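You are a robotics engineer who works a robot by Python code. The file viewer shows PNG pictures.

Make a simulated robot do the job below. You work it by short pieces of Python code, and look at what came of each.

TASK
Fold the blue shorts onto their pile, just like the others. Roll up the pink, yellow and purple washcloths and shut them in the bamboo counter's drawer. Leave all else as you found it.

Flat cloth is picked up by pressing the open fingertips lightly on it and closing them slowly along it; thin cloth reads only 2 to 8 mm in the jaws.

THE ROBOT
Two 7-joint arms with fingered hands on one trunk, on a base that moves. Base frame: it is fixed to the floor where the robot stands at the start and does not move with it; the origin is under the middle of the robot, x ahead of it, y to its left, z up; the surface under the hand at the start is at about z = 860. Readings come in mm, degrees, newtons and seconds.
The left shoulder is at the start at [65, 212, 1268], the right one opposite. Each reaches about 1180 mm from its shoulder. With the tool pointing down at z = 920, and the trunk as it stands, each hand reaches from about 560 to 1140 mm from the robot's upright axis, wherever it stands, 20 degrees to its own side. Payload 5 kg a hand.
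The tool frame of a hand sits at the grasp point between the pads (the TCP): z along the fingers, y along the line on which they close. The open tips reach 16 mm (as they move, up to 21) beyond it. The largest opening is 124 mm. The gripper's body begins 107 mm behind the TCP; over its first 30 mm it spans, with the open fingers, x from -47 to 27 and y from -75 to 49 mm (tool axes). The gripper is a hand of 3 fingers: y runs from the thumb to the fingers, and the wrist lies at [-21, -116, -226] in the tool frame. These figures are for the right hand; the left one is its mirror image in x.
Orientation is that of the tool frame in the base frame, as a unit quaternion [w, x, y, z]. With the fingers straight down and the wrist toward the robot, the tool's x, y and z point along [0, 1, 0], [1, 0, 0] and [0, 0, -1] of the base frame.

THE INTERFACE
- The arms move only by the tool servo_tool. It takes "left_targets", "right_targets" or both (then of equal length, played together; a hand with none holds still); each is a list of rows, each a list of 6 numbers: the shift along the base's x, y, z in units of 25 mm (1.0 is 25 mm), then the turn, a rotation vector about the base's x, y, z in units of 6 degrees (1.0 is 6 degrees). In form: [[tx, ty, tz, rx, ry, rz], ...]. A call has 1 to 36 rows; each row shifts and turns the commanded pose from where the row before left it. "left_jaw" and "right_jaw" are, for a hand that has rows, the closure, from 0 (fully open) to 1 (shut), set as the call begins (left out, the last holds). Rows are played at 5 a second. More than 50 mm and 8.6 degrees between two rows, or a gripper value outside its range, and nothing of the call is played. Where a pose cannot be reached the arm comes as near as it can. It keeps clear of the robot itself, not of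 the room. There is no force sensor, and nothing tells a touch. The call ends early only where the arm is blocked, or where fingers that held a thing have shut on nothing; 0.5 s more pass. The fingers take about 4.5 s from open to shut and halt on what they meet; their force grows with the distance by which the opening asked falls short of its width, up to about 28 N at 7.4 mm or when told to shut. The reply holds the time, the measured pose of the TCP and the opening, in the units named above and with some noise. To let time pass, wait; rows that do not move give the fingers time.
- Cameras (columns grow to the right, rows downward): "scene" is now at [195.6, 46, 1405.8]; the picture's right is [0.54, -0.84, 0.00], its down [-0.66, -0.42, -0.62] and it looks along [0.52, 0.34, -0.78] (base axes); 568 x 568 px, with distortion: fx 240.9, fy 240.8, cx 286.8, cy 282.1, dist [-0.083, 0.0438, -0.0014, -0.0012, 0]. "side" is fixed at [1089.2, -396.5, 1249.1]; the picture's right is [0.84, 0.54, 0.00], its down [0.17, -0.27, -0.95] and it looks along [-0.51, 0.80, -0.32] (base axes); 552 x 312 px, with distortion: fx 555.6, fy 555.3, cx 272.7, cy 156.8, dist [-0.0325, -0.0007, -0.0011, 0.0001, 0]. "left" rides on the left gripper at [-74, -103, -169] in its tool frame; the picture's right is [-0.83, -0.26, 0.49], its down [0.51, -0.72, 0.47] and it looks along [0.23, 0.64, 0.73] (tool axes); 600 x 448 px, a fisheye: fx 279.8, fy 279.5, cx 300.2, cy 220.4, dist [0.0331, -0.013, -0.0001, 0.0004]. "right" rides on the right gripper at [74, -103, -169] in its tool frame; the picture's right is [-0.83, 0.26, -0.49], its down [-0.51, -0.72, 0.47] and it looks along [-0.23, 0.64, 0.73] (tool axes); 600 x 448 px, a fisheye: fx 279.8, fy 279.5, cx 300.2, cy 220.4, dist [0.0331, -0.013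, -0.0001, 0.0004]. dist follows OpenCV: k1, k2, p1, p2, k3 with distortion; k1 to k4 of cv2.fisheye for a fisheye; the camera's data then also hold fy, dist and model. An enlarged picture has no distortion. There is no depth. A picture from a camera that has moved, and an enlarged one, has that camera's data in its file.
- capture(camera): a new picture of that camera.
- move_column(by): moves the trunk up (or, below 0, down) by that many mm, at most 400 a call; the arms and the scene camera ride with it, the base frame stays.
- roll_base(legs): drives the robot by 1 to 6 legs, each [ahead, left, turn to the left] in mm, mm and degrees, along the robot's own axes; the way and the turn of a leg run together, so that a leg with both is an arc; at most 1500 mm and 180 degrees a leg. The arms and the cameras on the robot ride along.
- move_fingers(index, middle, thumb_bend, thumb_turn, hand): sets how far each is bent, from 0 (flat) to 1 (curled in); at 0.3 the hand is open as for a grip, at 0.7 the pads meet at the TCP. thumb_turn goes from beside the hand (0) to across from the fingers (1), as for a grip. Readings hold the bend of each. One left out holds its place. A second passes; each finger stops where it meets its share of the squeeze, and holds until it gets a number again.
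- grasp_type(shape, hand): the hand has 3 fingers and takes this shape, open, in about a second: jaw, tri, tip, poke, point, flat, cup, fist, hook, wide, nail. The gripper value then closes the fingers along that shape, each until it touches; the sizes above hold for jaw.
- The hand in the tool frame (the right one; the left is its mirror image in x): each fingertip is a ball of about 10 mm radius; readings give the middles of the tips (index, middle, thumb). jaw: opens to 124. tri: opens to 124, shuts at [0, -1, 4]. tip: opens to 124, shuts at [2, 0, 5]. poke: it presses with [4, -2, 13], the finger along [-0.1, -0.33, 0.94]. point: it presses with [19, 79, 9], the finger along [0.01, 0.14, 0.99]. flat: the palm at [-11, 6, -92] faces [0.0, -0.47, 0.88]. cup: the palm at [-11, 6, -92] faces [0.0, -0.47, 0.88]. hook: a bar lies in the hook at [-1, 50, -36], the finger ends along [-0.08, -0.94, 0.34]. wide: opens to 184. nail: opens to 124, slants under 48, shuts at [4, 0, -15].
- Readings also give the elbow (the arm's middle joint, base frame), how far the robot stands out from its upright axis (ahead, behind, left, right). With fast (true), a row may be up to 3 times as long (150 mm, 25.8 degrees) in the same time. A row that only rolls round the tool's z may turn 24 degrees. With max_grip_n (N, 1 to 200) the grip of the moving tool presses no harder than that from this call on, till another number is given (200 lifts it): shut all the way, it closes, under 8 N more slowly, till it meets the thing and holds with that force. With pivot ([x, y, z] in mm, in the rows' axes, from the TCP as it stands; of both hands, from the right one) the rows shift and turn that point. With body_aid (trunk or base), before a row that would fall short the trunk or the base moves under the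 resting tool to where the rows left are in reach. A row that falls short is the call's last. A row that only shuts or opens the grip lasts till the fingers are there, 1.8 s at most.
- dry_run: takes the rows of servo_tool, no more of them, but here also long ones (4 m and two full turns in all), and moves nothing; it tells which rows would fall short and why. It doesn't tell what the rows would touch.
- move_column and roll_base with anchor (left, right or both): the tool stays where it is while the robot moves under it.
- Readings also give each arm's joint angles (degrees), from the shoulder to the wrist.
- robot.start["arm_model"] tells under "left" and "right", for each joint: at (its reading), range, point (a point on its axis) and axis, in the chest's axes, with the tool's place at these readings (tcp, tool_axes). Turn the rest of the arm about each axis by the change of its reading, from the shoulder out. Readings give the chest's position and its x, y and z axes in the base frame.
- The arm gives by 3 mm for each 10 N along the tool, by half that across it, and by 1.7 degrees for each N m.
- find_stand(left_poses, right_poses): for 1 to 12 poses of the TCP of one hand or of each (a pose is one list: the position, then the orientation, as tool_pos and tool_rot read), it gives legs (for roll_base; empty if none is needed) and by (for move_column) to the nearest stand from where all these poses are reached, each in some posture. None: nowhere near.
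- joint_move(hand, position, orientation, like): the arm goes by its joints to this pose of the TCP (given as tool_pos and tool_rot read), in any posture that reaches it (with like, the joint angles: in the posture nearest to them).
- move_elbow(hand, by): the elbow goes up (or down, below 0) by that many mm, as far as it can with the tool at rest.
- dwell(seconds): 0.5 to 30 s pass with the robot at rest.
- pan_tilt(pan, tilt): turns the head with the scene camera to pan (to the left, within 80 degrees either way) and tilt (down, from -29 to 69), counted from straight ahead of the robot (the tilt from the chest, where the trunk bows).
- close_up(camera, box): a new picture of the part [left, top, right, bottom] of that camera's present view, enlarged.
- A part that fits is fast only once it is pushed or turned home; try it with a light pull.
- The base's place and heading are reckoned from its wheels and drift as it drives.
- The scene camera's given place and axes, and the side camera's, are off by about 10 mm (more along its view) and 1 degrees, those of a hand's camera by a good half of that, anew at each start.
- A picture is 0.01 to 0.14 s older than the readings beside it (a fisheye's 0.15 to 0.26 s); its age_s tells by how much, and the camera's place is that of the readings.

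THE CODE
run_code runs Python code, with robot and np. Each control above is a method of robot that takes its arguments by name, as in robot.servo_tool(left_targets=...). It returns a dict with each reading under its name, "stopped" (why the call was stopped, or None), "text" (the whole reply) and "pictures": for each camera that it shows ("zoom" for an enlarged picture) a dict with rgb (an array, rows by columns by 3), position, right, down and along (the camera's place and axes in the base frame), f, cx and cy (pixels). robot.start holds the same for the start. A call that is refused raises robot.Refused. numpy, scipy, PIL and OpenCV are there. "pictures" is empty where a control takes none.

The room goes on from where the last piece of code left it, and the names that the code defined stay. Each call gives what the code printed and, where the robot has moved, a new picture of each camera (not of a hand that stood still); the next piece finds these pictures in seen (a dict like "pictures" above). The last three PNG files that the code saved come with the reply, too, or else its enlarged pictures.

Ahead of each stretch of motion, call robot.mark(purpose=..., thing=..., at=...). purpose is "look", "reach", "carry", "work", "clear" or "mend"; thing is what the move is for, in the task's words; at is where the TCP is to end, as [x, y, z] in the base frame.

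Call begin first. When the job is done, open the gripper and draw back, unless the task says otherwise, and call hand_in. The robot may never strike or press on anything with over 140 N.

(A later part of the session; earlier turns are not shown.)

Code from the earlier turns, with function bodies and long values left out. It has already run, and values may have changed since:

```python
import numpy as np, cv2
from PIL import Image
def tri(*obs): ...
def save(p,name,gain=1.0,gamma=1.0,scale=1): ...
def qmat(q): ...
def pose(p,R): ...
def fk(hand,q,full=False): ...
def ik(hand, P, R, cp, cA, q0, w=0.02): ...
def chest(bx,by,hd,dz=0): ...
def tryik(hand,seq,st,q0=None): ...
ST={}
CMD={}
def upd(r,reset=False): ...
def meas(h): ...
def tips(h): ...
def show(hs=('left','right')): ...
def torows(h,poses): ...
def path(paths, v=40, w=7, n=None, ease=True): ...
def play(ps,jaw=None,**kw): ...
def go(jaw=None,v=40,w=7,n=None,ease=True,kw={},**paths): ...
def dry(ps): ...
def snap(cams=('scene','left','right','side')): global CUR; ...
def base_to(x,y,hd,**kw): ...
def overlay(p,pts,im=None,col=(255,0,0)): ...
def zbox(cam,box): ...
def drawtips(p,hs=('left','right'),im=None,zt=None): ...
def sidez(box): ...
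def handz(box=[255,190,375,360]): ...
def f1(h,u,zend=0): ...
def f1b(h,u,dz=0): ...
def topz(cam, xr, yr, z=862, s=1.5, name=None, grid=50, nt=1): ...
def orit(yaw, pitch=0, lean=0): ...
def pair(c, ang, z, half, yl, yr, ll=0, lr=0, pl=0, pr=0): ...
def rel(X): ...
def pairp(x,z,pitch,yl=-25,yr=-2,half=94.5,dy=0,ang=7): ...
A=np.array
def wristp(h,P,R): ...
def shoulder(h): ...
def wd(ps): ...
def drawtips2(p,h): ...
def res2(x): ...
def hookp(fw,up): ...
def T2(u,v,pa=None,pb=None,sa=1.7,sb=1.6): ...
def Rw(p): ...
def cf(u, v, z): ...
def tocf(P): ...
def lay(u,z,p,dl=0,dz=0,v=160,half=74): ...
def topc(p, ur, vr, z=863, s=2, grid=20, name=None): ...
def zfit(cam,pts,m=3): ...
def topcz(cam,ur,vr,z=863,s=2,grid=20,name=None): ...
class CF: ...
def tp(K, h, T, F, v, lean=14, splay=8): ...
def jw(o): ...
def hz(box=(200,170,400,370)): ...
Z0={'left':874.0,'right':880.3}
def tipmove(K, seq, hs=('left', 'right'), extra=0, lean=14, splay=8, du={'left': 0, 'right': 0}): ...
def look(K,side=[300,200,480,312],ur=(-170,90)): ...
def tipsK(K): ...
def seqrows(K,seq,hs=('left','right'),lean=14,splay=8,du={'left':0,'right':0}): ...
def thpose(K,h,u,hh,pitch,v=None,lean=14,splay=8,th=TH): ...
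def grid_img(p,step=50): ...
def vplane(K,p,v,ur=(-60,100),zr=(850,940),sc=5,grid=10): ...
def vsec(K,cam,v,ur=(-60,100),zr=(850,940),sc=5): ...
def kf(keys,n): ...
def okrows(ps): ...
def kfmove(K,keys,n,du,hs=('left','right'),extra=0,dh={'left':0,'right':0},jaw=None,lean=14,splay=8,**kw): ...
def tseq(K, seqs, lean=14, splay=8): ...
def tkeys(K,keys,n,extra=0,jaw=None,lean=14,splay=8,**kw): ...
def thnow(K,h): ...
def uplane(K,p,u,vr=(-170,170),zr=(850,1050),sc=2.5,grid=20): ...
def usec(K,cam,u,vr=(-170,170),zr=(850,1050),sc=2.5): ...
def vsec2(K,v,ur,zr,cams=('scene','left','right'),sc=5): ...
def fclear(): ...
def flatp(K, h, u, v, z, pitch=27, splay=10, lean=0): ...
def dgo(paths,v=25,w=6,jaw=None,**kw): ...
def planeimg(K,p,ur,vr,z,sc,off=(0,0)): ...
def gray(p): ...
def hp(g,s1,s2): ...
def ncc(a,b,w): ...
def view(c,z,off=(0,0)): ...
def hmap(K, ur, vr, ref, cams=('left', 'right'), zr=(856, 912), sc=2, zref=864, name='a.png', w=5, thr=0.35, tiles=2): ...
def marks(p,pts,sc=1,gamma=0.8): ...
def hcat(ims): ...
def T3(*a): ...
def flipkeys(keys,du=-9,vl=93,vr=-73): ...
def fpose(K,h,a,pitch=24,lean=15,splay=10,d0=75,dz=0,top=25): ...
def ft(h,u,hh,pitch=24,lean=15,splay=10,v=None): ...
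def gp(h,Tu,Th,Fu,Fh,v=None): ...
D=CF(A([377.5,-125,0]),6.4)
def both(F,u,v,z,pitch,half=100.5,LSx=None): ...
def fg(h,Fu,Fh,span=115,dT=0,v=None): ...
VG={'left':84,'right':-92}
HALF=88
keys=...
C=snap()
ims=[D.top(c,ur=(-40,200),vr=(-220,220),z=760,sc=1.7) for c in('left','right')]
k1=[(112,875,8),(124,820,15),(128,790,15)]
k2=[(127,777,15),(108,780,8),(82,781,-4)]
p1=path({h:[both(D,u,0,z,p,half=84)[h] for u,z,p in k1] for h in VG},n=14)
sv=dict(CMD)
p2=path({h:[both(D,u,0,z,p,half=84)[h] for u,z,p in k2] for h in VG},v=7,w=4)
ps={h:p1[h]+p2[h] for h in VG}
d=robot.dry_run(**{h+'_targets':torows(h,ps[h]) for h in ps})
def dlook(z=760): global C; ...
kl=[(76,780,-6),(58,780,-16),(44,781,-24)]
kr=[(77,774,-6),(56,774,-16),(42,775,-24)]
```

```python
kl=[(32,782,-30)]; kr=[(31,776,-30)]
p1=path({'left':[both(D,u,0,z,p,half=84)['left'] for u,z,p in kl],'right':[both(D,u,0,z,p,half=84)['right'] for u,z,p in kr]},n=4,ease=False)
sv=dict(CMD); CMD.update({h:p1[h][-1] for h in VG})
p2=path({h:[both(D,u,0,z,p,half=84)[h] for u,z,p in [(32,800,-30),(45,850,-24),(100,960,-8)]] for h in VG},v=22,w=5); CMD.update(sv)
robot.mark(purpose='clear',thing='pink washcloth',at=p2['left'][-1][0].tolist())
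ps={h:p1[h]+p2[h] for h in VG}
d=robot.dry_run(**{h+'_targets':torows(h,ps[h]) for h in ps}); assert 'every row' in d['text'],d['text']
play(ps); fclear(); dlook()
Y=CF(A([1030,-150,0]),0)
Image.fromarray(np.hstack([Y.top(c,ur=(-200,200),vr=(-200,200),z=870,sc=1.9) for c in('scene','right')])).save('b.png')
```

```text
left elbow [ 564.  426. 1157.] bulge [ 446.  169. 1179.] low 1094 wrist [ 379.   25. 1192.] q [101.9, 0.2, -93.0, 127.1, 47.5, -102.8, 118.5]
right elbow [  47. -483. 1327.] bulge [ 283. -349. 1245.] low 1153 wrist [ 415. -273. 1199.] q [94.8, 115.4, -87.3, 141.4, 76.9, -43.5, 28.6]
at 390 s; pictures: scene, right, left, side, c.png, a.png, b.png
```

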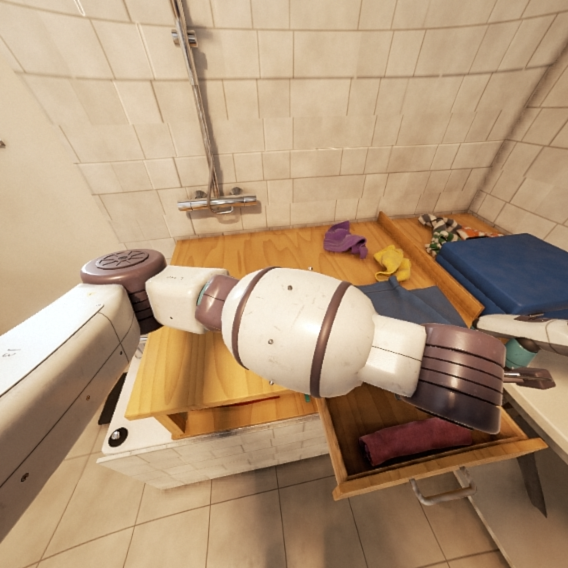

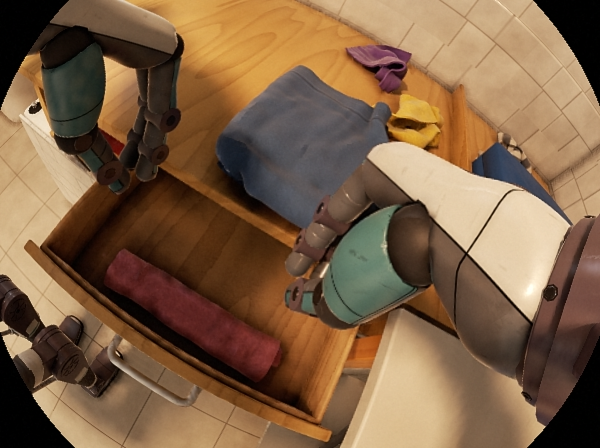

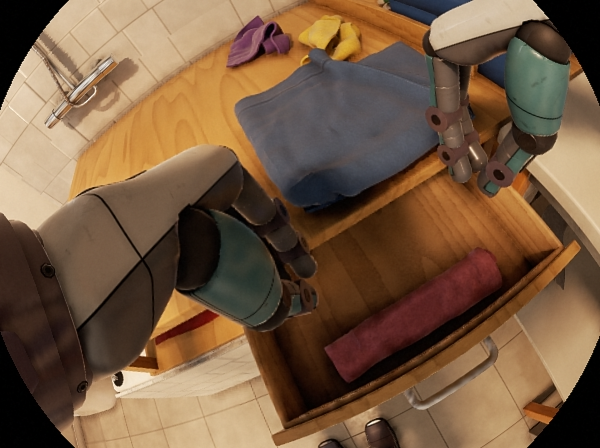

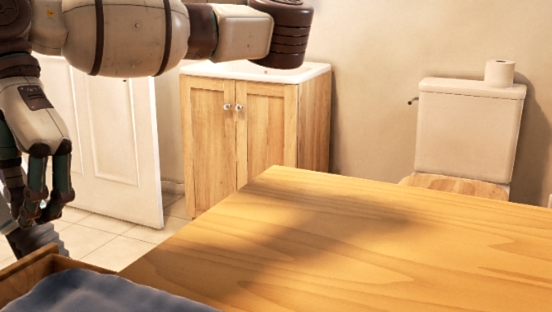

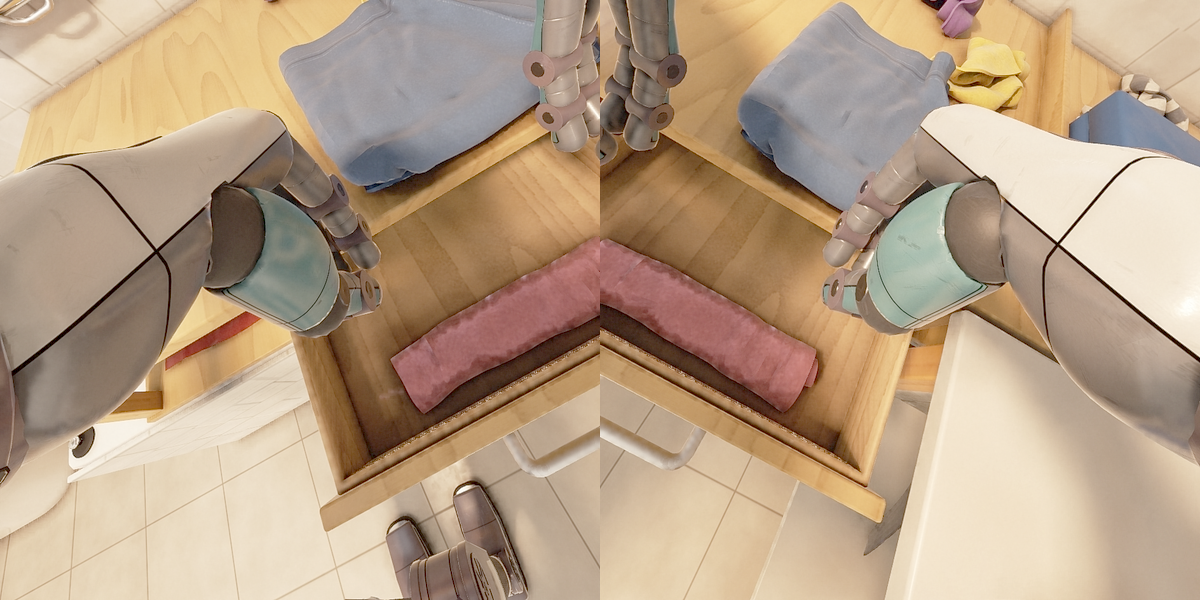

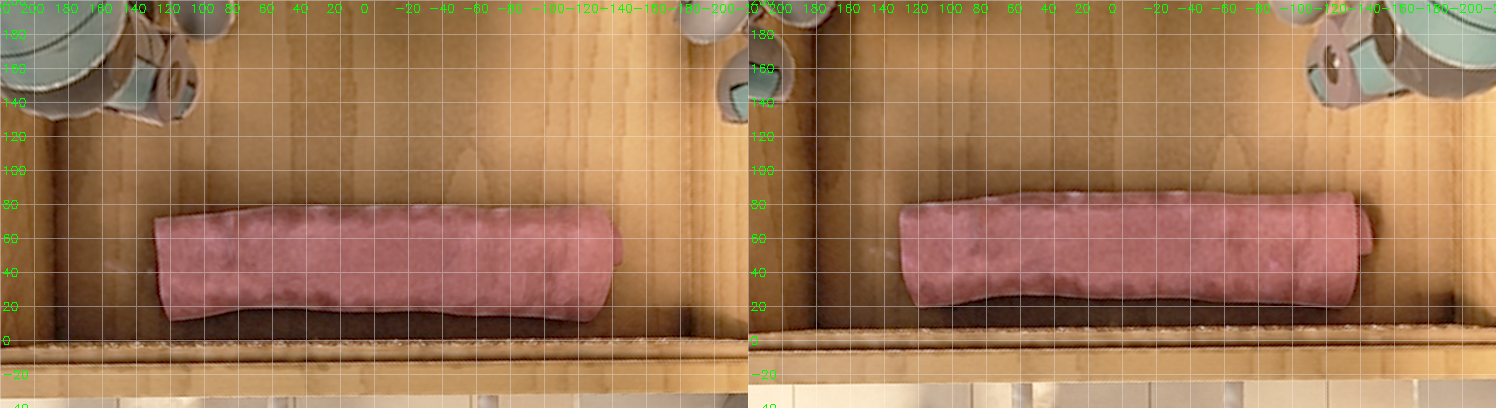

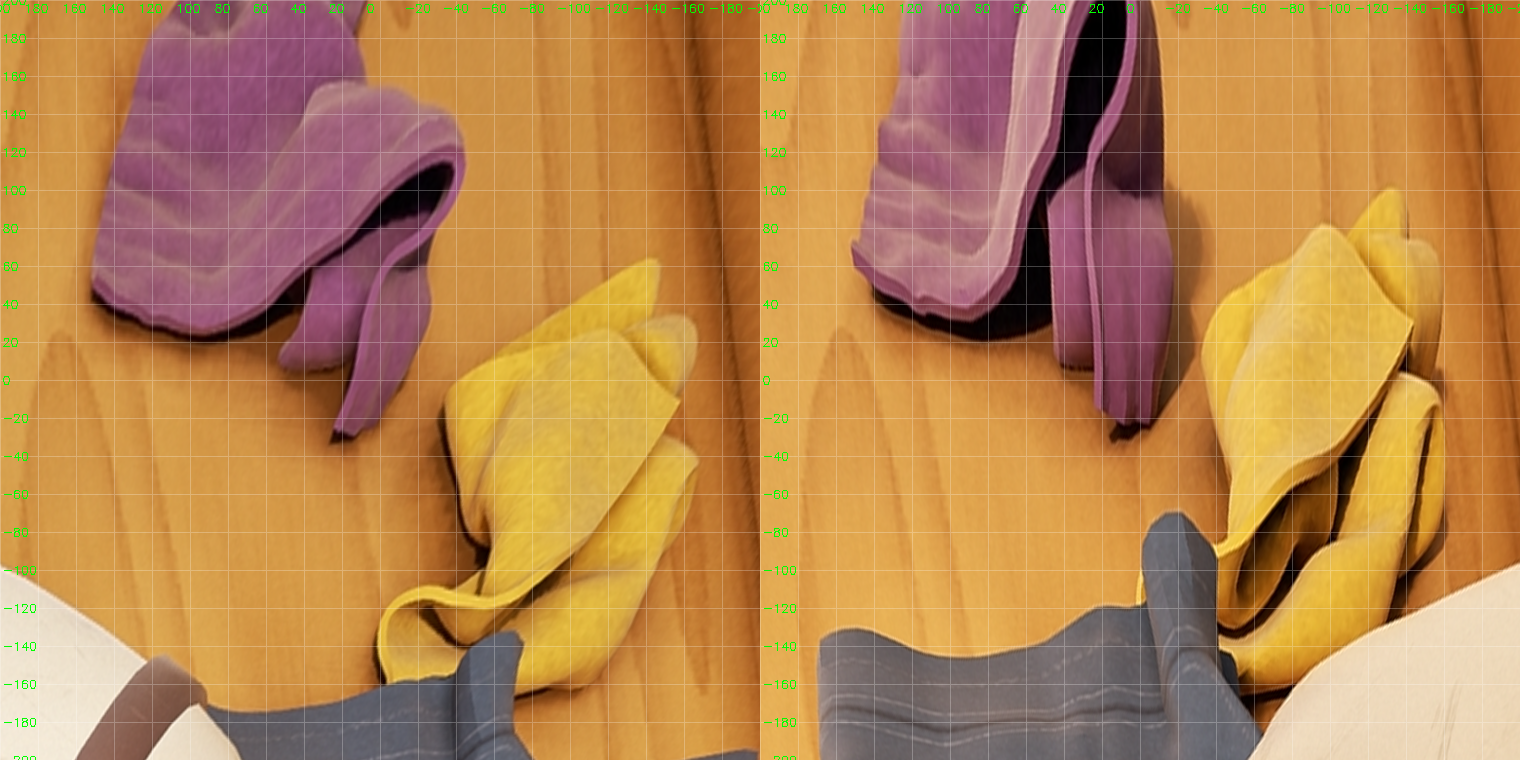

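```python
pe=zfit('scene',[D.p(u,v,z) for u in(0,90) for v in (100,150) for z in(740,790)])
save(pe,'a.png',gamma=0.45)
box=[A([x,y,z]) for x in(860,1070) for y in(-300,-130) for z in(860,920)]
PY={c:zfit(c,box) for c in('scene','left','right')}
Image.fromarray(np.hstack([cv2.resize(PY[c]['rgb'],(int(PY[c]['rgb'].shape[1]*560/PY[c]['rgb'].shape[0]),560)) for c in PY])).save('b.png'); print({c:PY[c]['rgb'].shape for c in PY})
box=[A([x,y,z]) for x in(990,1210) for y in(-160,10) for z in(860,930)]
PP={c:zfit(c,box) for c in('scene','left','right')}
Image.fromarray(np.hstack([cv2.resize(PP[c]['rgb'],(int(PP[c]['rgb'].shape[1]*560/PP[c]['rgb'].shape[0]),560)) for c in PP])).save('c.png')
```

```text
{'scene': (568, 568, 3), 'left': (600, 600, 3), 'right': (600, 600, 3)}
at 390 s; pictures: a.png, b.png, c.png
```

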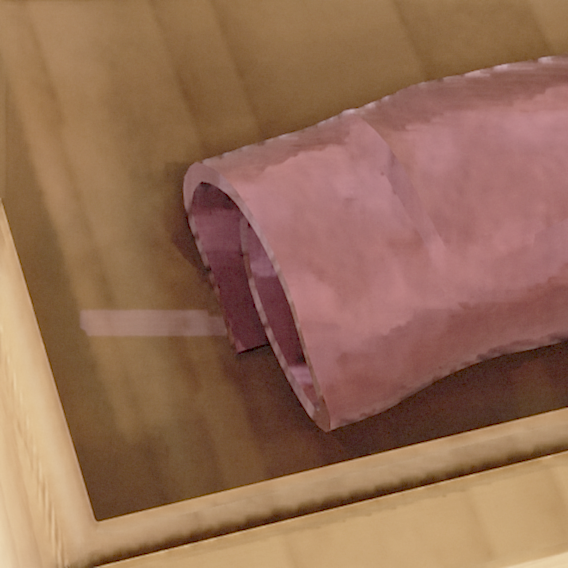

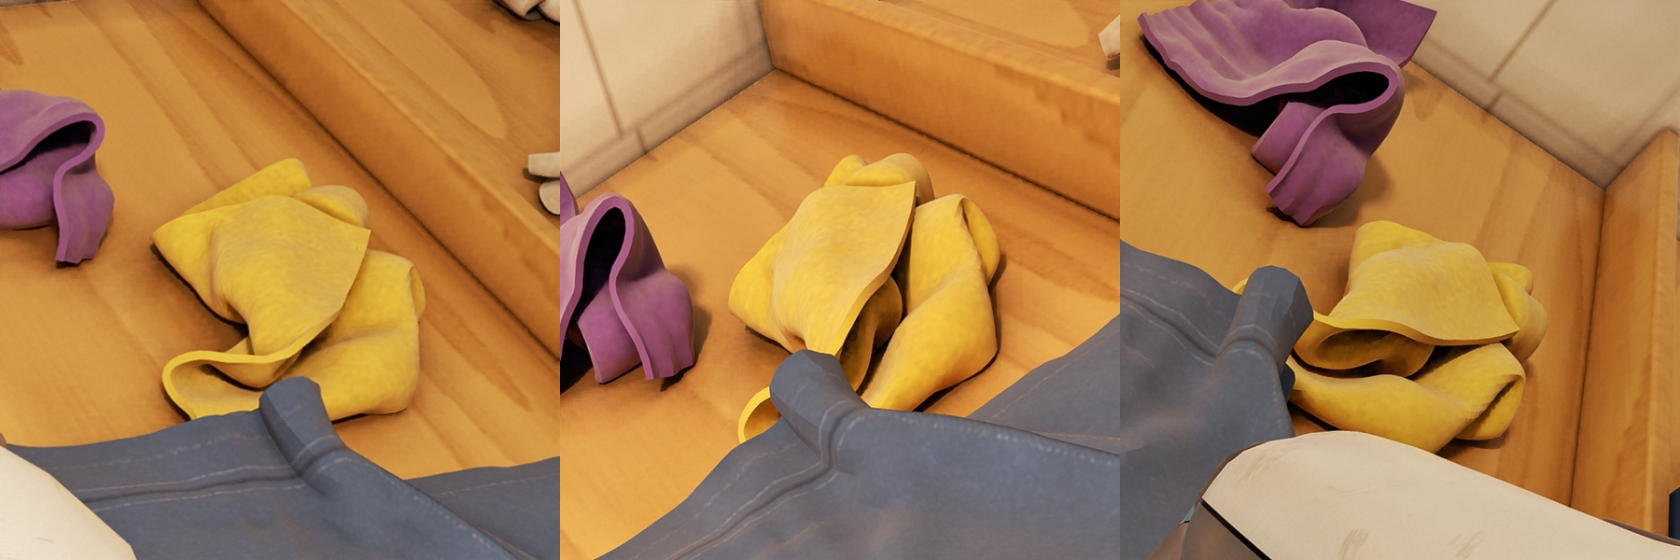

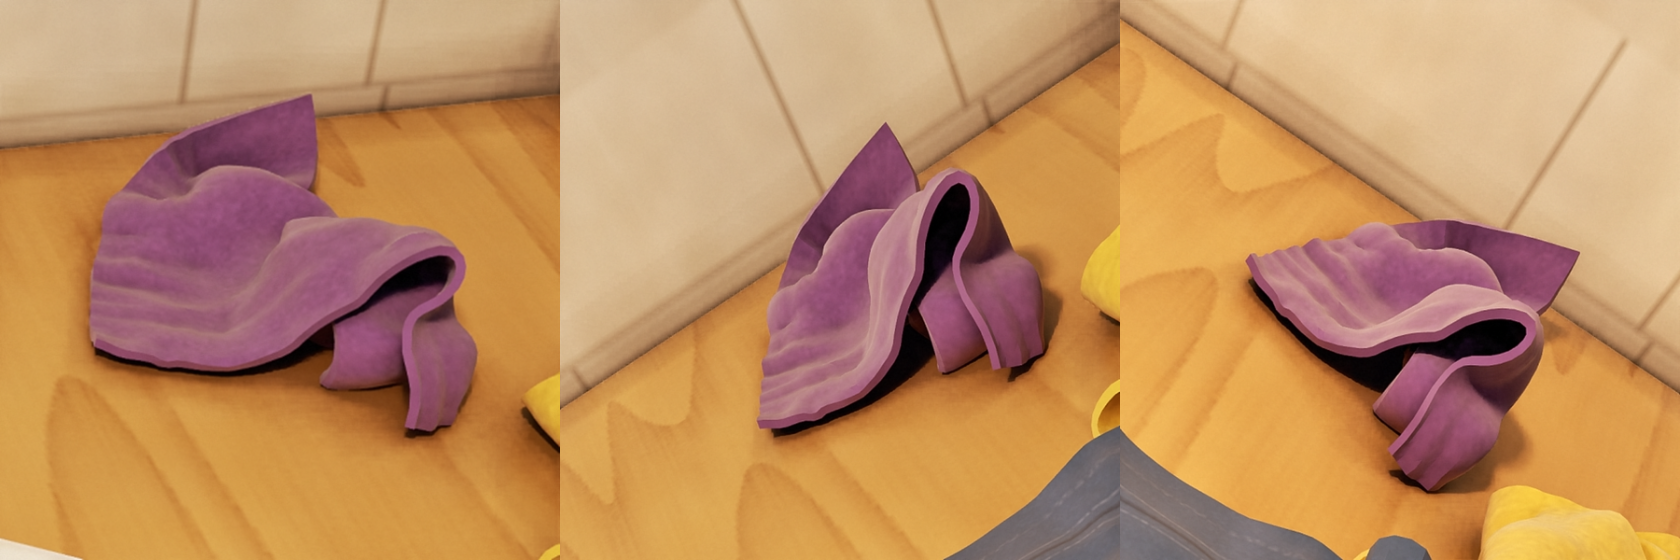

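```python
def t3(P,s,l,r):
    obs=[]
    if s: obs.append((P['scene'],(s[0]*568/560,s[1]*568/560)))
    if l: obs.append((P['left'],((l[0]-560)*600/560,l[1]*600/560)))
    if r: obs.append((P['right'],((r[0]-1120)*600/560,r[1]*600/560)))
    X,e=tri(*obs); return np.round(X),np.round(e,1)
print('A',t3(PP,(94,343),(759,423),(1249,260)))
print('B',t3(PP,(408,428),(993,369),(1391,452)))
print('far corner',t3(PP,(311,95),(886,123),(1579,252)))
print('loop top',t3(PP,(452,252),(957,175),(1528,312)))
print('C',t3(PP,(321,383),(942,372),(1373,410)))
print('Y corner',t3(PY,(370,229),(914,182),(1519,329)))
PA=CF(A([1100,-50,0]),0)
for z in (866,):
    Image.fromarray(np.hstack([PA.top(c,ur=(-120,120),vr=(-120,100),z=z,sc=2.4) for c in('scene','left','right')])).save('a.png')
```

```text
A (array([1087.,   -1.,  868.]), array([2.1, 2. , 4. ]))
B (array([1006., -128.,  870.]), array([1.7, 2.6, 4.4]))
far corner (array([1246., -140.,  908.]), array([1.6, 3.1, 4.3]))
loop top (array([1041., -145.,  938.]), array([1.7, 4.5, 5.1]))
C (array([1060., -104.,  857.]), array([0.9, 2.8, 3.6]))
Y corner (array([ 975., -279.,  903.]), array([0.7, 3.5, 3.8]))
at 390 s; pictures: a.png
```

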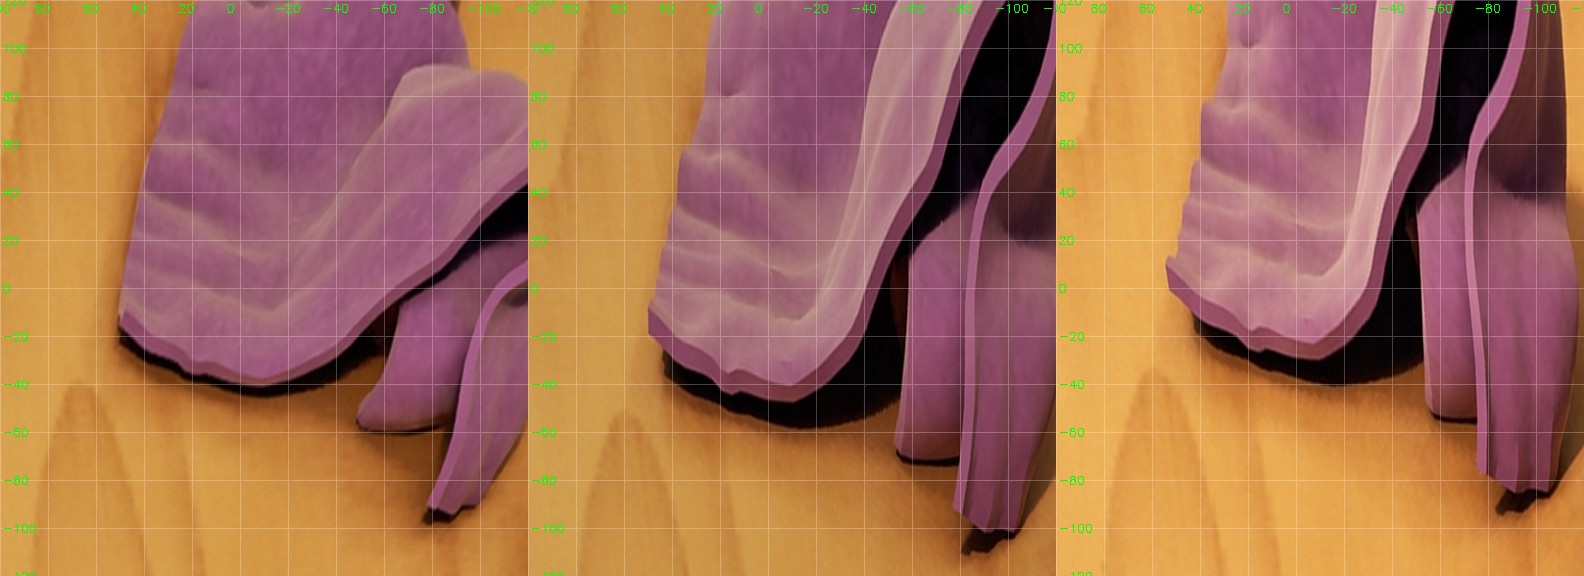

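```python
KA=CF(A([1085,-1,0]),-18)
def pk(F,h,Tu,Th,Fu,Fh,v,lean=2,splay=0): return tp(F,h,(Tu,Z0[h]+Th),(Fu,Z0[h]+Fh),v,lean=lean,splay=splay)
(P,R),op=pk(KA,'right',10,45,76,45,-22); print(P,op)
W0=CF(A([0,0,0]),0)
pr=[(A([620,-190,1020.]),W0.R('right',0,6,0)),(A([950,-80,1020.]),W0.R('right',0,3,-12)),(P,R)]
pl=[(A([590,60,1020.]),W0.R('left',0,8,4)),(A([730,300,1030.]),W0.R('left',0,8,4)),(A([790,440,1020.]),W0.R('left',0,6,8))]
robot.mark(purpose='reach',thing='purple washcloth',at=P.tolist())
dgo({'left':pl,'right':pr},v=40,w=6,jaw={'right':jw(op),'left':jw(46)})
show(); fclear()
C=snap(); Image.fromarray(np.hstack([KA.top(c,ur=(-60,160),vr=(-140,60),z=865,sc=3) for c in('scene','right')])).save('a.png')
save(zbox('right',[190,150,410,370]),'b.png',gamma=0.8)
```

```text
[1119.53  -35.5   929.5 ] 44.3
t 394.0 stopped None base [58.7, 182.7, 7.5] chest [106.0, 188.4, 1275.5]
left [ 788.8  439.5 1018.8] err [-1.2 -0.5 -1.2] rot err [-0.38  0.52 -0.07] open 42.9 bend [0.55, 0.55, 0.56, 1.0] 
   tips [[-9.5, 32.2, 4.9], [16.2, 31.9, 4.9], [0.6, -33.9, 5.4]] world [[819.3, 425.1, 1015.2], [822.6, 450.4, 1012.3], [755.3, 444.2, 1013.1]] 
   q [109.3, 54.3, -86.5, 109.3, 64.7, -58.6, 48.0] elbow [355.1, 804.0, 1239.9]
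right [1121.1  -39.5  930.5] err [ 1.57 -4.    1.  ] rot err [ 0.    0.73 -0.06] open 41.4 bend [0.56, 0.56, 0.57, 1.0] 
   tips [[7.7, 31.1, 3.8], [-14.8, 32.1, 5.3], [-0.2, -33.0, 3.4]] world [[1153.0, -41.7, 926.6], [1147.0, -63.3, 924.4], [1089.7, -29.3, 927.5]] 
   q [103.0, 32.2, -79.7, 51.0, 53.2, -60.7, 52.0] elbow [592.1, -188.9, 1187.0]
left elbow [ 355.  804. 1240.] bulge [ 562.  610. 1240.] low 1155 wrist [ 679.  501. 1240.] q [109.3, 54.3, -86.5, 109.3, 64.7, -58.6, 48.0]
right elbow [ 592. -189. 1187.] bulge [ 856.  -88. 1168.] low 1083 wrist [1005.  -31. 1157.] q [103.0, 32.2, -79.7, 51.0, 53.2, -60.7, 52.0]
at 394 s; pictures: scene, right, left, side, a.png, b.png
```

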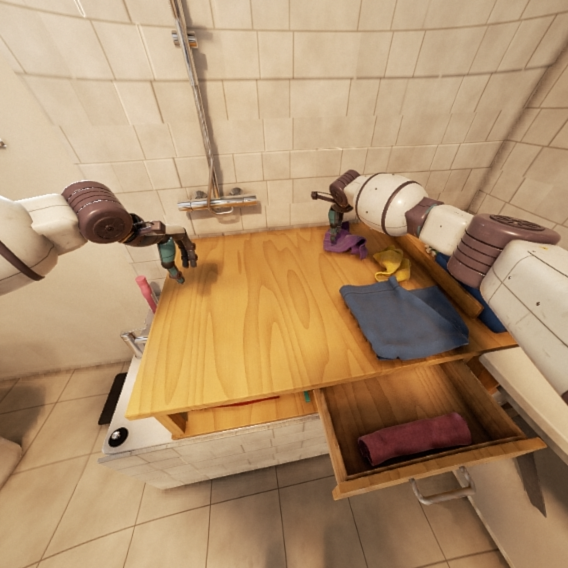

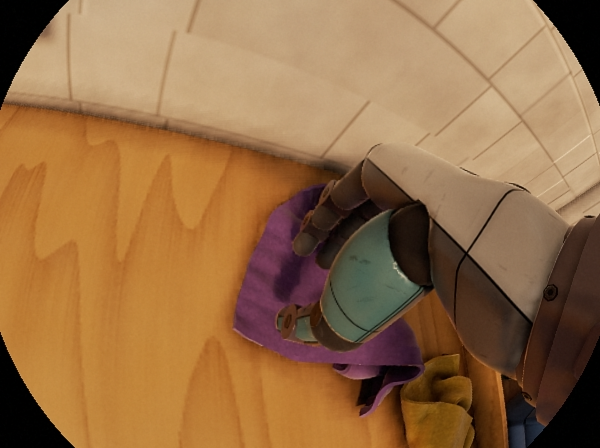

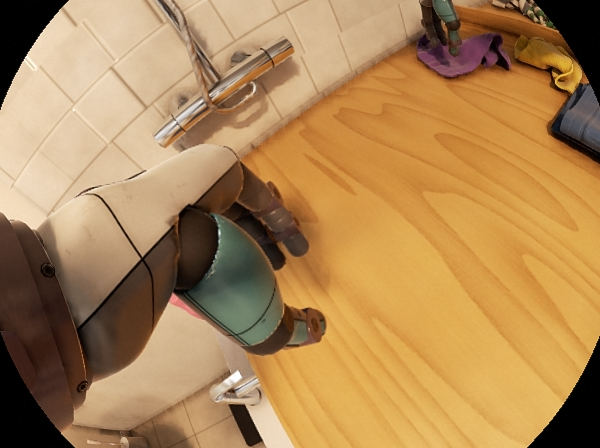

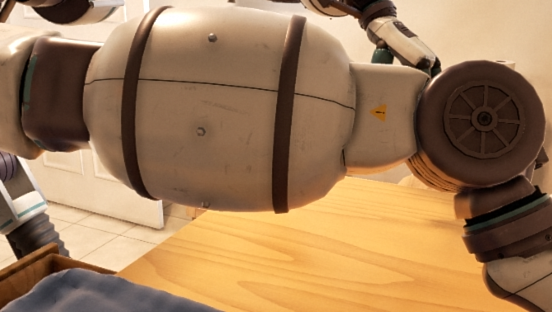

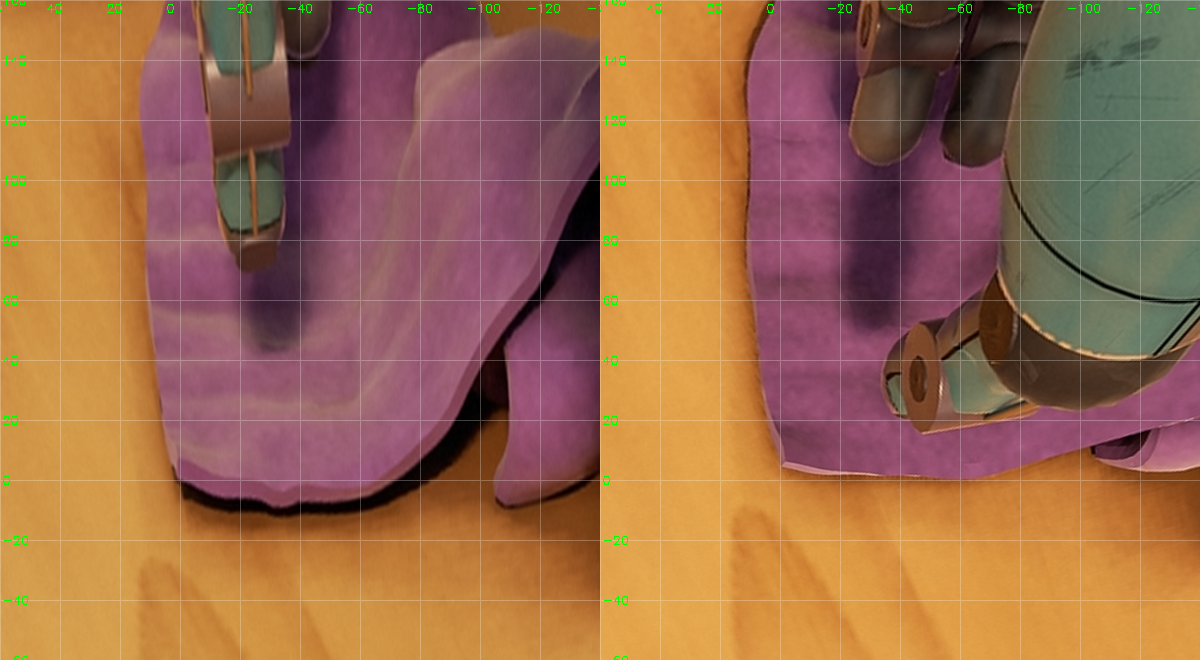

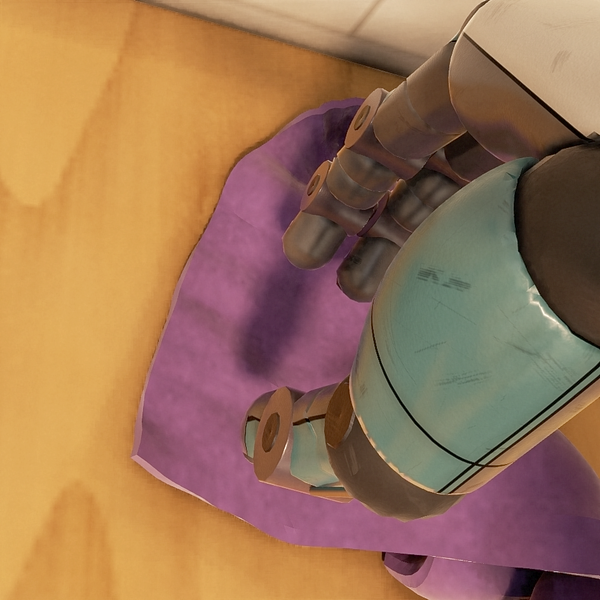

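```python
(P,R),op=pk(KA,'right',12,-2,78,-2,-15)
go(right=[(P,R)],v=12,w=5)
h='right'; t=KA.inv(tips(h)); t[:,2]-=Z0[h]; print('err',meas(h)[0]-CMD[h][0],ST['right_opening'],np.round(t,1).tolist(),ST['right_fingertips'])
save(zbox('right',[190,150,410,370]),'b.png',gamma=0.8)
```

```text
err [ 2.31 -4.13  2.1 ] 42.6 [[80.1, -10.6, 0.5], [79.2, -33.1, -0.2], [16.0, -18.4, 1.1]] [[7.7, 31.1, 3.8], [-14.8, 30.3, 3.8], [-0.2, -33.0, 3.4]]
at 396 s; pictures: scene, right, side, b.png
```

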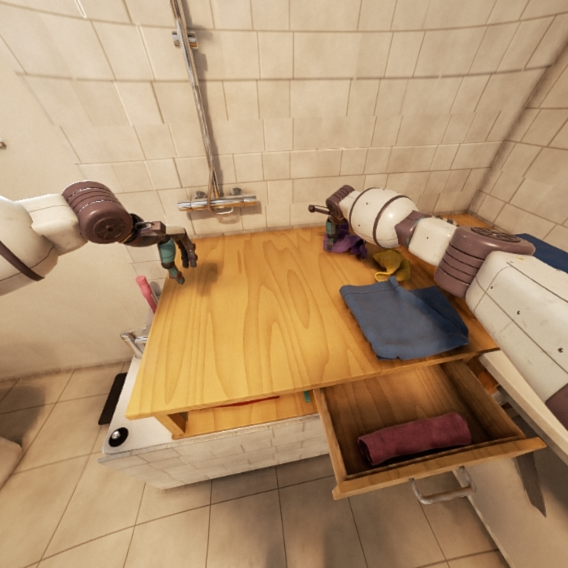

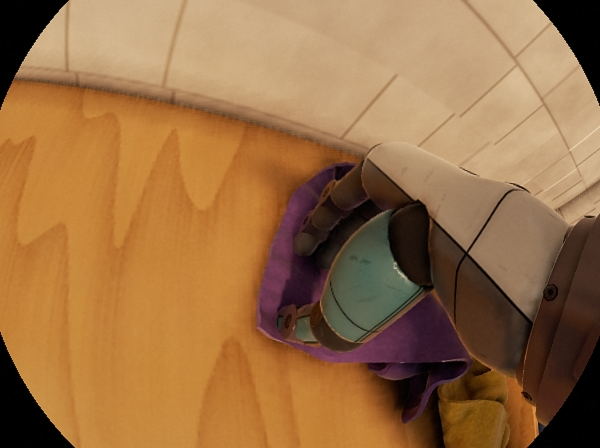

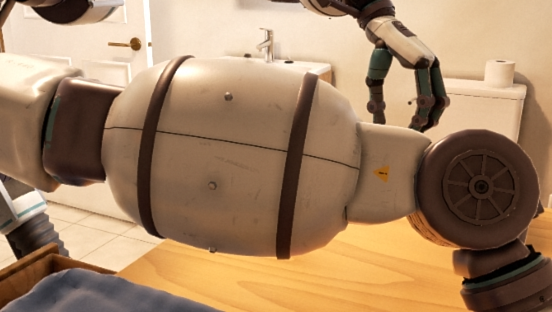

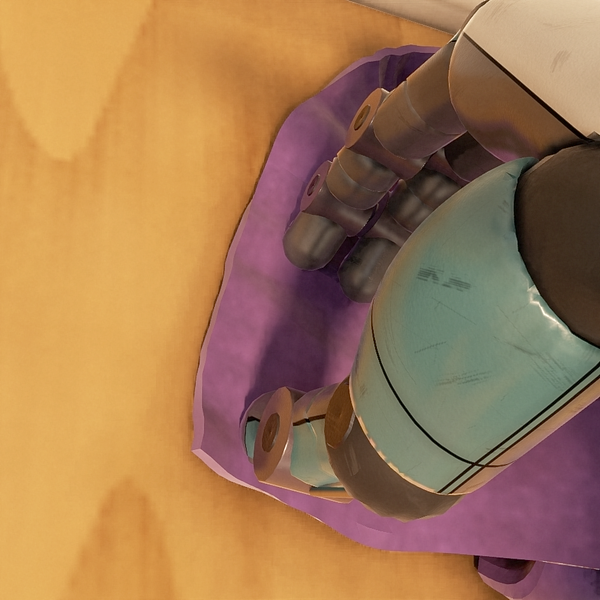

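```python
P,R=CMD['right']
ps={'right':[(P+A([0,0,-1.5]),R),(P+A([0,0,-2.5]),R)]+[(P+A([0,0,-2.5]),R)]*10}
play(ps,jaw={'right':1.0})
print(ST['right_opening'],ST['right_fingertips'],meas('right')[0]-CMD['right'][0])
robot.mark(purpose='carry',thing='purple washcloth',at=[950,150,1200])
go(right=[(P+A([-10,10,60.]),R)],v=15)
print(ST['right_opening'],ST['right_fingertips'])
save(zbox('right',[190,150,410,370]),'b.png',gamma=0.8); save(zbox('scene',[290,180,410,300]),'a.png',gamma=0.8)
```

```text
1.9 [[10.0, 9.7, 4.0], [-16.4, 6.9, 3.9], [1.7, -11.8, 3.7]] [ 2.61 -3.13  4.9 ]
0.0 [[6.4, 8.4, 4.3], [-14.9, 4.3, 3.9], [-0.4, -11.8, 3.0]]
at 401 s; pictures: scene, right, side, b.png, a.png
```

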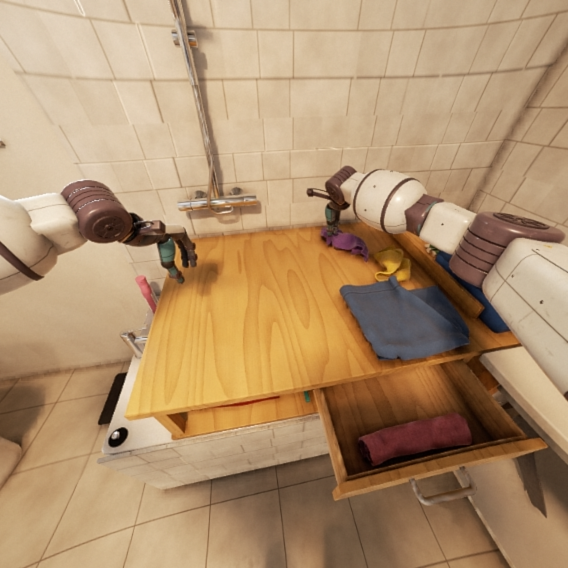

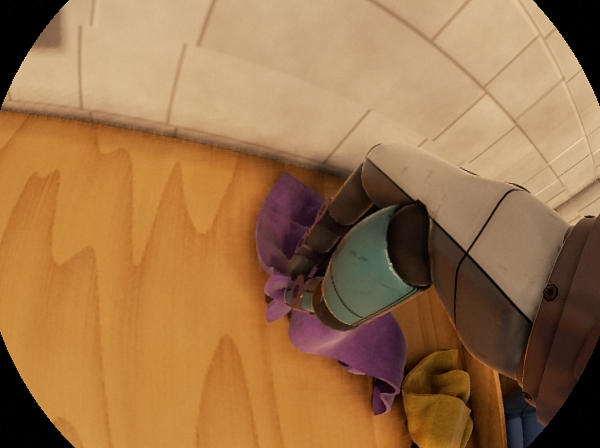

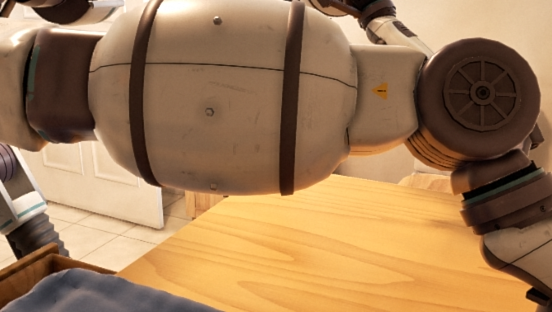

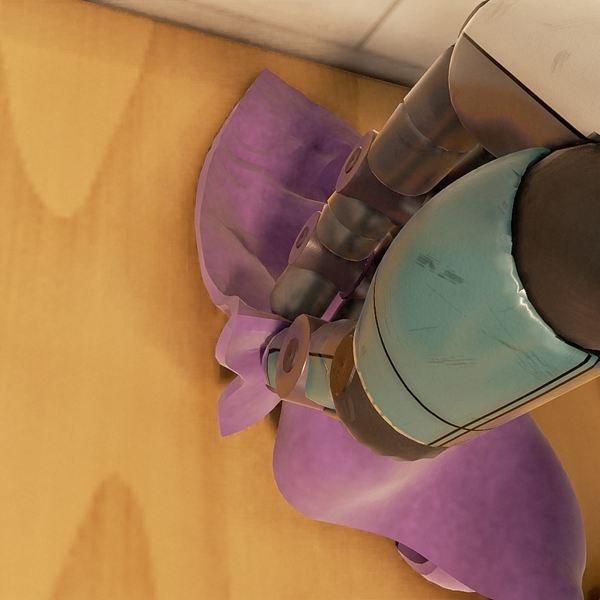

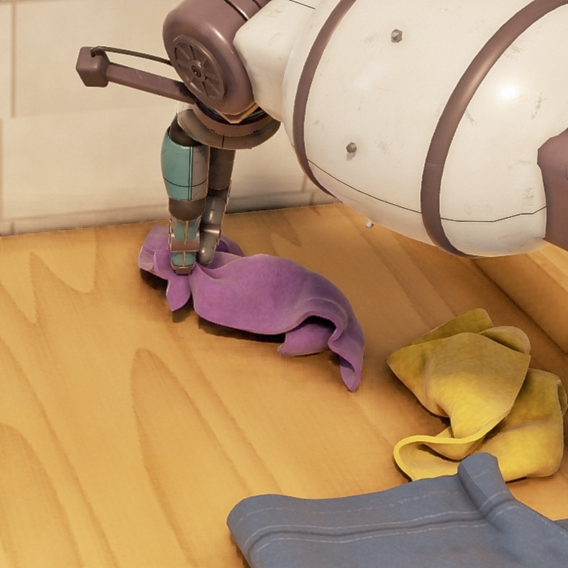

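```python
pr=[(A([1050,80,1085.]),W0.R('right',5,4,-5)),(A([960,200,1215.]),W0.R('right',15,6,10))]
robot.mark(purpose='carry',thing='purple washcloth',at=pr[-1][0].tolist())
dgo({'right':pr},v=30,w=5)
show(); C=snap()
box=[A([x,y,z]) for x in(860,1060) for y in(90,310) for z in(860,1230)]
PH={c:zfit(c,box) for c in('scene','side','left')}
def row(P,H=640): return np.hstack([cv2.resize(P[c]['rgb'],(int(P[c]['rgb'].shape[1]*H/P[c]['rgb'].shape[0]),H)) for c in P])
Image.fromarray(row(PH)).save('a.png'); print({c:PH[c]['rgb'].shape for c in PH})
```

```text
t 404.2 stopped None base [58.7, 182.7, 7.5] chest [106.3, 188.5, 1275.4]
left [ 789.2  439.7 1018.6] err [-0.8 -0.3 -1.4] rot err [-0.38  0.53  0.1 ] open 42.9 bend [0.55, 0.55, 0.56, 1.0] 
   tips [[-9.5, 32.2, 4.9], [16.2, 31.9, 4.9], [0.6, -33.9, 5.4]] world [[819.8, 425.4, 1015.0], [823.0, 450.7, 1012.1], [755.7, 444.3, 1013.0]] 
   q [109.3, 54.3, -86.5, 109.3, 64.6, -58.6, 48.1] elbow [355.0, 804.1, 1239.9]
right [ 962.4  196.  1215.2] err [ 2.4 -4.   0.2] rot err [-0.46  0.62 -0.09] open 0.0 bend [0.71, 0.72, 0.69, 1.0] 
   tips [[6.4, 8.4, 4.3], [-14.8, 4.0, 4.5], [0.3, -11.4, 3.1]] world [[970.2, 204.1, 1213.6], [970.2, 182.6, 1211.2], [952.3, 194.6, 1209.3]] 
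   q [115.8, 37.9, -75.3, 94.0, 51.7, -71.1, 55.5] elbow [580.1, -232.9, 1283.9]
{'scene': (568, 568, 3), 'side': (315, 552, 3), 'left': (600, 600, 3)}
at 406 s; pictures: scene, right, side
```

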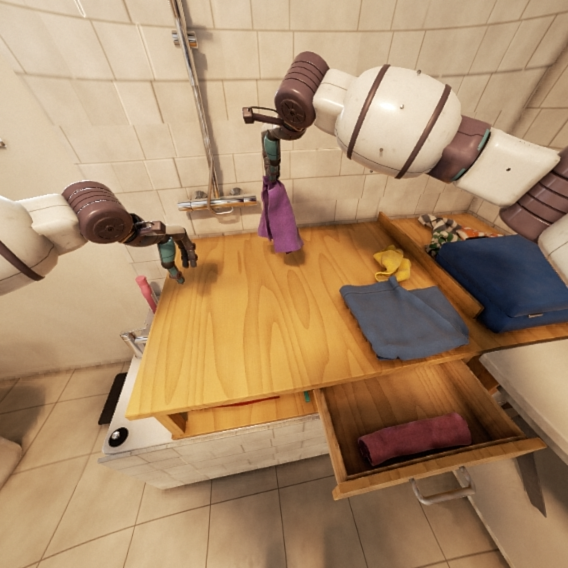

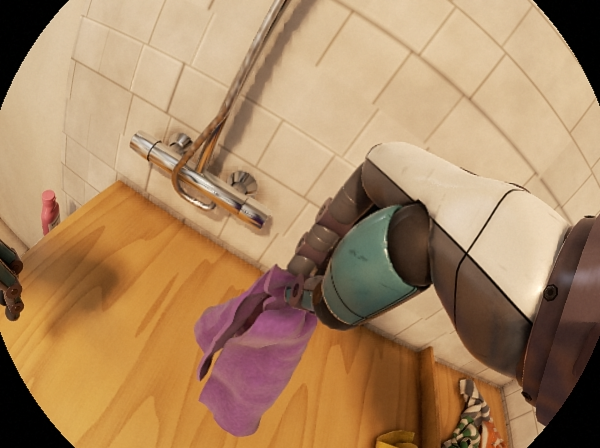

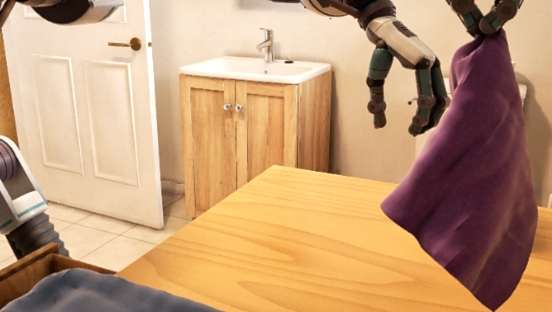

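```python
C=snap()
box=[A([x,y,z]) for x in(880,1040) for y in(110,290) for z in(900,1230)]
PH={c:zfit(c,box) for c in('scene','left','right')}
Image.fromarray(row(PH,560)).save('a.png'); save(C['side'],'b.png',scale=2)
```

```text
at 409 s; pictures: a.png, b.png
```

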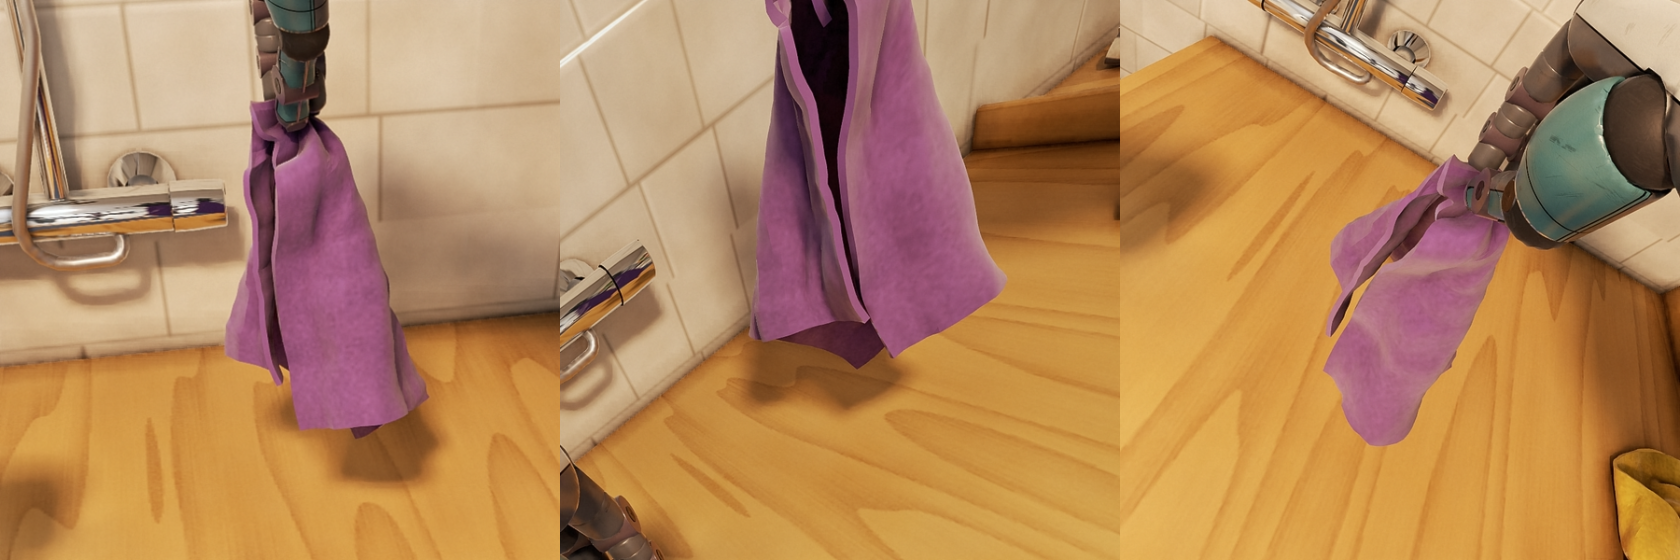

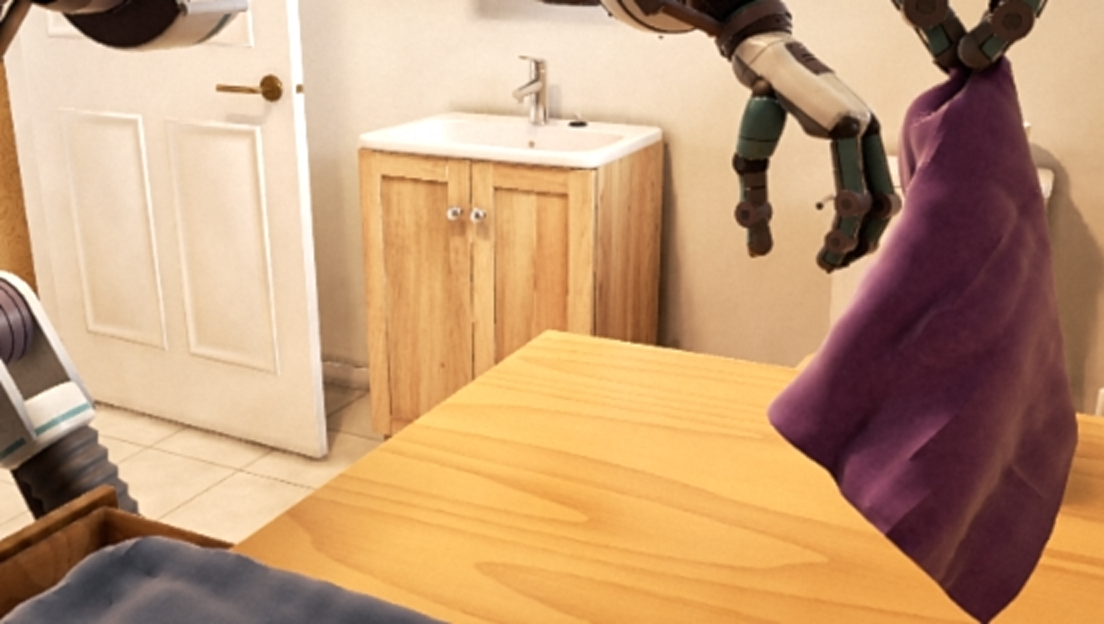

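```python
print('F',t3(PH,(279,384),(870,323),(1330,337)))
print('B',t3(PH,(299,429),(893,358),(1324,369)))
print('low',t3(PH,(360,438),(858,369),None))
print('front fold bottom',t3(PH,None,(1003,282),(1380,445)))
print('back fold bottom',t3(PH,(226,355),(754,339),(1333,252)))
box=[A([x,y,z]) for x in(900,1030) for y in(150,270) for z in(960,1090)]
PH2={c:zfit(c,box) for c in('scene','left','right')}
Image.fromarray((255*(row(PH2,560)/255.)**0.75).astype(np.uint8)).save('a.png')
```

```text
F (array([ 920.,  212., 1015.]), array([3.2, 5.5, 3.1]))
B (array([912., 200., 982.]), array([2.1, 4.4, 2.9]))
low (array([1011.,  151.,  900.]), array([2.3, 2.3]))
front fold bottom (array([ 888.,  137., 1003.]), array([2.9, 2.9]))
back fold bottom (array([ 985.,  256., 1006.]), array([0.6, 6.1, 6.2]))
at 409 s; pictures: a.png
```

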